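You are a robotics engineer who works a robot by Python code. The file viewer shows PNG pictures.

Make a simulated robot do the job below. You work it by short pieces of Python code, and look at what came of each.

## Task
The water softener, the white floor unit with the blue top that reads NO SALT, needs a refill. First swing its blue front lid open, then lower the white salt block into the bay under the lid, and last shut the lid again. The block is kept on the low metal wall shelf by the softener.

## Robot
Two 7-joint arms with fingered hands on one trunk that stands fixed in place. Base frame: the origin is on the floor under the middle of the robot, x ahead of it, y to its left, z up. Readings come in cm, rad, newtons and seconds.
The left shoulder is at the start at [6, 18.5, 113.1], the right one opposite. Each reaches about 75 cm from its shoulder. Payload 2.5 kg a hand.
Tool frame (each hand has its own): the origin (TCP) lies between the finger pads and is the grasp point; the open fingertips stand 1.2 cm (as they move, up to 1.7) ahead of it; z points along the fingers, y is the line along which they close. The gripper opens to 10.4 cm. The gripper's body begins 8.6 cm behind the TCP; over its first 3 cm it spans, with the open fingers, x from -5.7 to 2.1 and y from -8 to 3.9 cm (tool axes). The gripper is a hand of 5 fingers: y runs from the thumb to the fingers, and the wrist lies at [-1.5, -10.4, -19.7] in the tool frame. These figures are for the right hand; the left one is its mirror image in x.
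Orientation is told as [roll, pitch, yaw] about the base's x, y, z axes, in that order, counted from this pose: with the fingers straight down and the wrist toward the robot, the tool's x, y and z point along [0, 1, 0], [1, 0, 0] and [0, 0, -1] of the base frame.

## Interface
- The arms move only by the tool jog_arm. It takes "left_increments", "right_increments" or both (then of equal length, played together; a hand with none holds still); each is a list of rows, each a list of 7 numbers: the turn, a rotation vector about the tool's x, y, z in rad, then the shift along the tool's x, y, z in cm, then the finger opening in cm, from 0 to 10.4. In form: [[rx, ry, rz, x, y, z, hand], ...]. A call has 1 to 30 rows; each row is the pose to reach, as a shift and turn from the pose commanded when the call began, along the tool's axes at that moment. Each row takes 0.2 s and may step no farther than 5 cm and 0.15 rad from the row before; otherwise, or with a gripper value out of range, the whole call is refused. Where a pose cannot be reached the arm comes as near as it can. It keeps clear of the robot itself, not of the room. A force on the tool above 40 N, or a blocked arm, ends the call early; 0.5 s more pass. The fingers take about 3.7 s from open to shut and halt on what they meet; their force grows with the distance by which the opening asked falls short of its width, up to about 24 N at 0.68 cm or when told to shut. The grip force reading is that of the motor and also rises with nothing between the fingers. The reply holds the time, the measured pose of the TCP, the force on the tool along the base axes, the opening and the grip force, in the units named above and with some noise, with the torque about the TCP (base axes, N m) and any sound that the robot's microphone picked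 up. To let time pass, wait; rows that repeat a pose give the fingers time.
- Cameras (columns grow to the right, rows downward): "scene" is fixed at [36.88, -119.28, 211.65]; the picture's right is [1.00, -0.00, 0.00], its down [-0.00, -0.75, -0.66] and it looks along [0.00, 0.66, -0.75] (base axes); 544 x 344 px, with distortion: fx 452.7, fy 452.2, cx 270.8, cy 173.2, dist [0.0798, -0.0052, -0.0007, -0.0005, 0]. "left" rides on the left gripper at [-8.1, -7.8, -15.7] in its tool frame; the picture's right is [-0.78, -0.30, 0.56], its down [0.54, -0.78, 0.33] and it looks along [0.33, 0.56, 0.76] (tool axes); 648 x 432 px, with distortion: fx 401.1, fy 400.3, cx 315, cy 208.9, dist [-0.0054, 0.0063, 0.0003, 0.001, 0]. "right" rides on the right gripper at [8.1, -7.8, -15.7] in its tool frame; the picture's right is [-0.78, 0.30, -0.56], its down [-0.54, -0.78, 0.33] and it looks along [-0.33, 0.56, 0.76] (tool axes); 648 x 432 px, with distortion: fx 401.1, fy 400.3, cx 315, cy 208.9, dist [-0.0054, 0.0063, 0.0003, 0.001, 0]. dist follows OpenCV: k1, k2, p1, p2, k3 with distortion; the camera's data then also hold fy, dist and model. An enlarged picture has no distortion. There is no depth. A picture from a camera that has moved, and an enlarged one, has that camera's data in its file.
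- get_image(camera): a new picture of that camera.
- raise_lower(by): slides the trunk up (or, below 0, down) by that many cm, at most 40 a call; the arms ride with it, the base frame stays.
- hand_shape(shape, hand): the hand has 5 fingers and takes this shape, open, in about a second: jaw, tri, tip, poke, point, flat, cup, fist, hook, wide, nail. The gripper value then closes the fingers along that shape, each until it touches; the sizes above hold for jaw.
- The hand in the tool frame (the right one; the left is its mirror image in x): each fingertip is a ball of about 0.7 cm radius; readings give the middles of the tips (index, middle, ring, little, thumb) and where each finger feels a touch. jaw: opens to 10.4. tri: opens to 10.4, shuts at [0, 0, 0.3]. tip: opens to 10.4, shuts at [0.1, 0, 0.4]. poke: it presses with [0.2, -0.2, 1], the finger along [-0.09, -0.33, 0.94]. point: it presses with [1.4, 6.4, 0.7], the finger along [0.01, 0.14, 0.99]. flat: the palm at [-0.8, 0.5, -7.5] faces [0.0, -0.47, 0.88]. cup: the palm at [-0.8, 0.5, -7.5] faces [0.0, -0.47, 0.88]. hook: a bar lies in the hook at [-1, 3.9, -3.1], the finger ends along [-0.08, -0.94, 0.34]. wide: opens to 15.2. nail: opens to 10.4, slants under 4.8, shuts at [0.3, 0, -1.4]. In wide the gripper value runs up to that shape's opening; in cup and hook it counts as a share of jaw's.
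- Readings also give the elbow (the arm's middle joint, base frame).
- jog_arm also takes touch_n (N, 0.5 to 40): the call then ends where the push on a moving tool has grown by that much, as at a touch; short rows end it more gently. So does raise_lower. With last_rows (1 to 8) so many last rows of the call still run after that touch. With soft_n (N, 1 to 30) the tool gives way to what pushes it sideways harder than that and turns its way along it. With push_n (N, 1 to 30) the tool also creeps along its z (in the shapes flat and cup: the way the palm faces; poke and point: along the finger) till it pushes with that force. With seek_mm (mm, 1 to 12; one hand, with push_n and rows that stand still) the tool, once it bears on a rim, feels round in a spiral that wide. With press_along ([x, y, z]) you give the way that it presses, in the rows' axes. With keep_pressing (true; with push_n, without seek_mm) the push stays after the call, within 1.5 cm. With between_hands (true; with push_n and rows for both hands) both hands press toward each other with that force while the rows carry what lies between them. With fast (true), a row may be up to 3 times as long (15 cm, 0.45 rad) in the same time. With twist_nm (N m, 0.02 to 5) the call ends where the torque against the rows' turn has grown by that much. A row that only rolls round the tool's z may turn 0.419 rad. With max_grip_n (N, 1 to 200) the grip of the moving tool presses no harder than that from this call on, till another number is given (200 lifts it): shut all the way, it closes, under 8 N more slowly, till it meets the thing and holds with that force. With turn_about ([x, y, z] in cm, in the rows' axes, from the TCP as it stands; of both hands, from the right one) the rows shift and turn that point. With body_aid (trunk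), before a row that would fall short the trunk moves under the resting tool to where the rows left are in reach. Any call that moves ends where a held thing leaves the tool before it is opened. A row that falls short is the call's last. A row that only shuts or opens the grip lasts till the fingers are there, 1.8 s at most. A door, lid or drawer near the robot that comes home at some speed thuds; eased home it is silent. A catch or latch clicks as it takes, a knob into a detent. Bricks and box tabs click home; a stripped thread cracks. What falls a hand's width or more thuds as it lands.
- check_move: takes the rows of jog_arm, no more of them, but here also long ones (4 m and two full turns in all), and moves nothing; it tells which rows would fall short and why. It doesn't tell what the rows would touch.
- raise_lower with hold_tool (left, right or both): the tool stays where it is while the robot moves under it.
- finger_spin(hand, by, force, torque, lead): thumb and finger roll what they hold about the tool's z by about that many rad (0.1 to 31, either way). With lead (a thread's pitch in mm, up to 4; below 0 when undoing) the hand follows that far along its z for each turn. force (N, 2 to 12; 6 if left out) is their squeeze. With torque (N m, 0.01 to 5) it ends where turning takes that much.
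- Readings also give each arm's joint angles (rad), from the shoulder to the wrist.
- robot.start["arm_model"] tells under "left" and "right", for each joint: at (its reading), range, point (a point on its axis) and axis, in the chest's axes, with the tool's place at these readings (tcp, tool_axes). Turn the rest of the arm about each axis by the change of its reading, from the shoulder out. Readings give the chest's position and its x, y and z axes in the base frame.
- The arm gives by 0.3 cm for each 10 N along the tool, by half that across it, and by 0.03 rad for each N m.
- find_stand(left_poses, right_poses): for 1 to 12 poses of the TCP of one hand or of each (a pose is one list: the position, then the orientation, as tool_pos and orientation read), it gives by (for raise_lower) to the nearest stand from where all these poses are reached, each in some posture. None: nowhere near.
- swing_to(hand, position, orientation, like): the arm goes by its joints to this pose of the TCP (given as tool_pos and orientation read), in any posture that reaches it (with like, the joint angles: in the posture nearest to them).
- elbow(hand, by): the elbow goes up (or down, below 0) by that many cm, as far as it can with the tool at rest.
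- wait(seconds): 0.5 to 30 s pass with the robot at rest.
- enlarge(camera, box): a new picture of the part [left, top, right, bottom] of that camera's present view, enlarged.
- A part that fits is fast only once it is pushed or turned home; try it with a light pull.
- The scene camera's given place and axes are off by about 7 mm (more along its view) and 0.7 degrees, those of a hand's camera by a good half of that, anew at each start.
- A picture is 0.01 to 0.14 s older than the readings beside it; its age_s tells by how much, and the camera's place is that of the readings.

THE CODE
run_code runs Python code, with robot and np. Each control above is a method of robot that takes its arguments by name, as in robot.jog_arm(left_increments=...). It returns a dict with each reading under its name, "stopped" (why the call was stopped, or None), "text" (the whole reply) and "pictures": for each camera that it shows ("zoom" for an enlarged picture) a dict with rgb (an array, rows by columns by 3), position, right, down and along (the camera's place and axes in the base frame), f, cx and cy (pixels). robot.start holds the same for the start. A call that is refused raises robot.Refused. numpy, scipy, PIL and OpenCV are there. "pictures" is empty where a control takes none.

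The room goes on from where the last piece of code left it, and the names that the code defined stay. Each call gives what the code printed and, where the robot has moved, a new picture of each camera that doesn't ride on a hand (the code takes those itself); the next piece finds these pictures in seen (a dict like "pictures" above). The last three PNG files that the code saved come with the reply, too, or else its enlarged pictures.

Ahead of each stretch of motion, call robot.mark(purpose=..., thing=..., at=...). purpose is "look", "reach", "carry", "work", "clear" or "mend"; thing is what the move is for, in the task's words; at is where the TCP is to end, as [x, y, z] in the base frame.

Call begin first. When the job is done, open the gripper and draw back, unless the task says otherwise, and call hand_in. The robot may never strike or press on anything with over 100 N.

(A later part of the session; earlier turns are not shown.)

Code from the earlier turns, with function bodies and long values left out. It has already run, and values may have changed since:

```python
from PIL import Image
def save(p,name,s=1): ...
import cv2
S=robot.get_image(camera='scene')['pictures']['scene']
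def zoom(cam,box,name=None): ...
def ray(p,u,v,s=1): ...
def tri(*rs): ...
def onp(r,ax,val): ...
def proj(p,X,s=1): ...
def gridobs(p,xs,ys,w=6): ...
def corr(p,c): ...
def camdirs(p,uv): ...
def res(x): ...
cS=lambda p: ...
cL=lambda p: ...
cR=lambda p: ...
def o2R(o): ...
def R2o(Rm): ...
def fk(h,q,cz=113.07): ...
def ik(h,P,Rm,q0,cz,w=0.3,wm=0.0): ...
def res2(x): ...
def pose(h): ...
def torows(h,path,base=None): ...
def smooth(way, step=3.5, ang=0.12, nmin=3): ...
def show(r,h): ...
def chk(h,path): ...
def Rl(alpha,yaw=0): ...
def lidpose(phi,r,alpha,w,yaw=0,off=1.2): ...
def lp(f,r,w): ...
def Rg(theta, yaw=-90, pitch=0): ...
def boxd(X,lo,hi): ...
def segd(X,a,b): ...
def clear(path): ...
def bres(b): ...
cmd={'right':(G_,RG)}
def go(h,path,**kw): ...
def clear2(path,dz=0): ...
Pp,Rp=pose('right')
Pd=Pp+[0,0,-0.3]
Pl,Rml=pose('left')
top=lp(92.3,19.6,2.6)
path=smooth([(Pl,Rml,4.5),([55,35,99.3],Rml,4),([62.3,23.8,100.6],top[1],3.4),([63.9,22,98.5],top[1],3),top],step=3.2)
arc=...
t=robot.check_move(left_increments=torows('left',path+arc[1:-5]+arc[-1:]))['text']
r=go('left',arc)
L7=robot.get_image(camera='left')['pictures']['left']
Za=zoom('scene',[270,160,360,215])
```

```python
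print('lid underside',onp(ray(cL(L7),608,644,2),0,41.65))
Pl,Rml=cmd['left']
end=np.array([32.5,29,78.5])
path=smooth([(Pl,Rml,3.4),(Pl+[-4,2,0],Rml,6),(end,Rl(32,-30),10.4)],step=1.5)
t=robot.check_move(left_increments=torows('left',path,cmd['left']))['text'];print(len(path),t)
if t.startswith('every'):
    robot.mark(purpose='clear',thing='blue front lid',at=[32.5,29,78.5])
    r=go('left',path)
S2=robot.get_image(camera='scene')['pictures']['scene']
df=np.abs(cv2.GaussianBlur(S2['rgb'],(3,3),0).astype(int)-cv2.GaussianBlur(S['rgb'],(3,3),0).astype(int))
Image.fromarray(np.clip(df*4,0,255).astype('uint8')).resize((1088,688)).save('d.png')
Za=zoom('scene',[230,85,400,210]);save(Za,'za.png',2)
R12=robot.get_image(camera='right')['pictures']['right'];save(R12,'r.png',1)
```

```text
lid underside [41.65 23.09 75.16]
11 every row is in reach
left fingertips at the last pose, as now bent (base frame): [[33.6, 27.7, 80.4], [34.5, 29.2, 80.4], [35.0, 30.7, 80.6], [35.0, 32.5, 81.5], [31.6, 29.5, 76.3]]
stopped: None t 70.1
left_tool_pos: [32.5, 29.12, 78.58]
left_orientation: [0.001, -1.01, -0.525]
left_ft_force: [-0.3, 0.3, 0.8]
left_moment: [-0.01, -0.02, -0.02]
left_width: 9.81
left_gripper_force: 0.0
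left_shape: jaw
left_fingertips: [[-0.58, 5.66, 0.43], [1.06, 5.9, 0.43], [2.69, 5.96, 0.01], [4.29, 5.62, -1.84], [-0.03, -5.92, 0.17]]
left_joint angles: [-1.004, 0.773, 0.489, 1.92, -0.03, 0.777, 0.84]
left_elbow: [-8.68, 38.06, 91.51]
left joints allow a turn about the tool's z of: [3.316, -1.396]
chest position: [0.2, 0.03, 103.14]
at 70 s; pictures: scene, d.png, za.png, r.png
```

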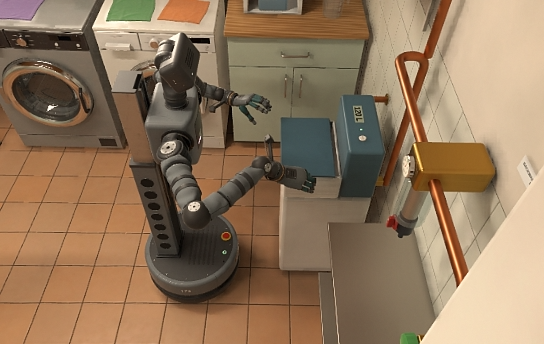

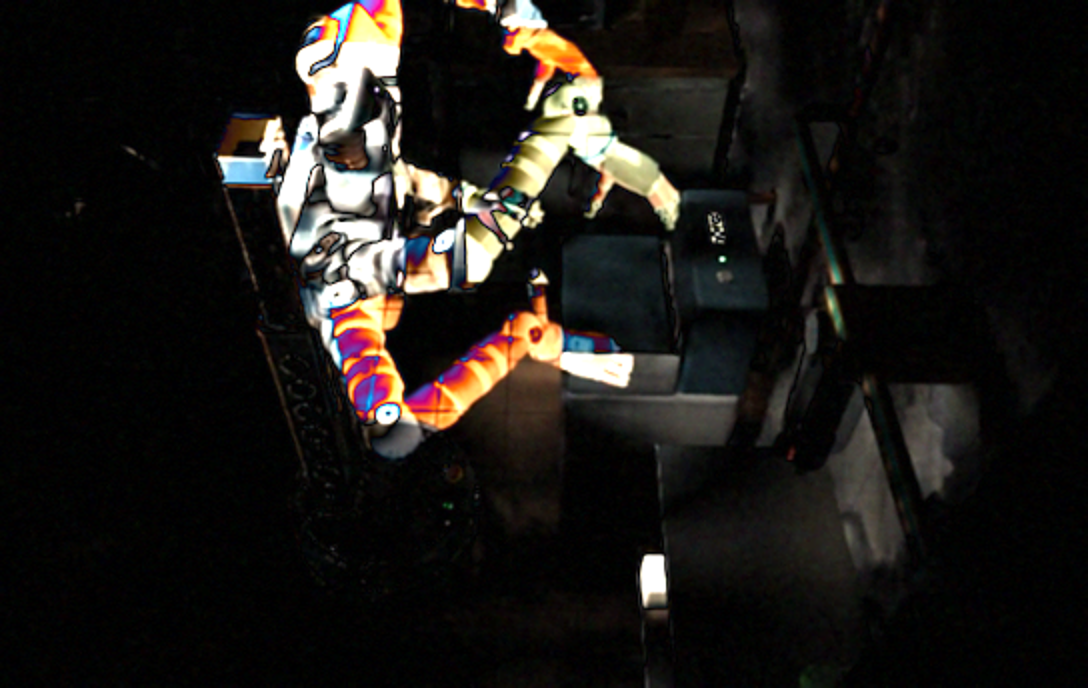

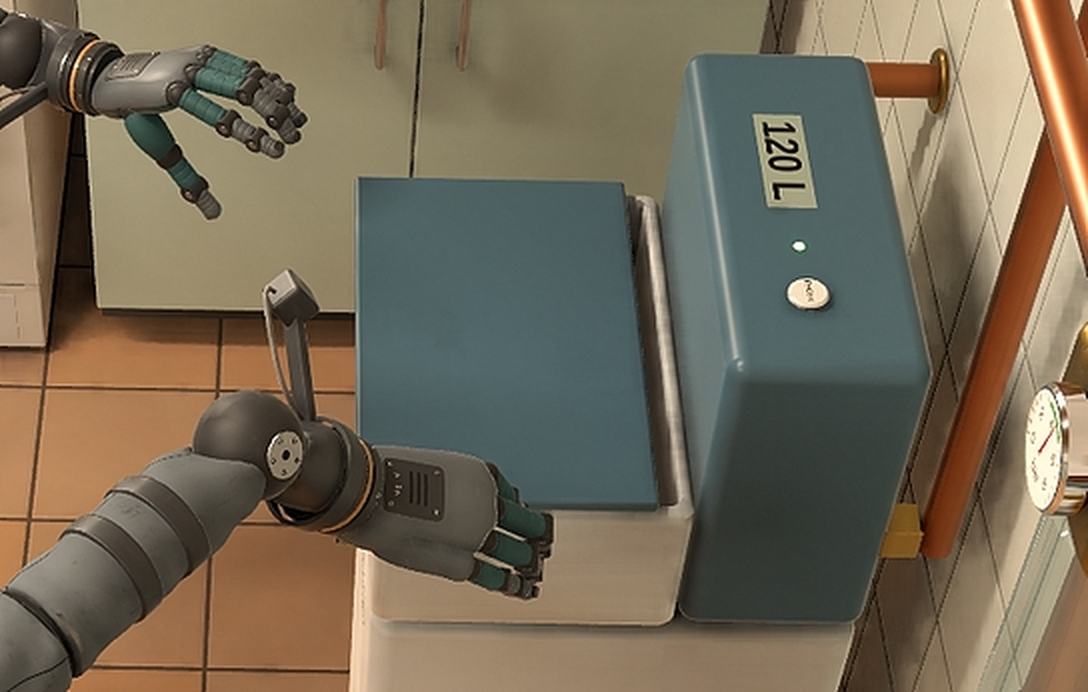

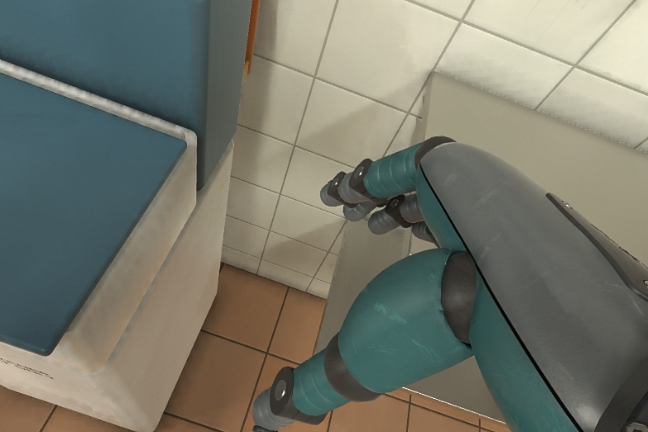

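Request:
hand_in()

```text
Handed in.
```

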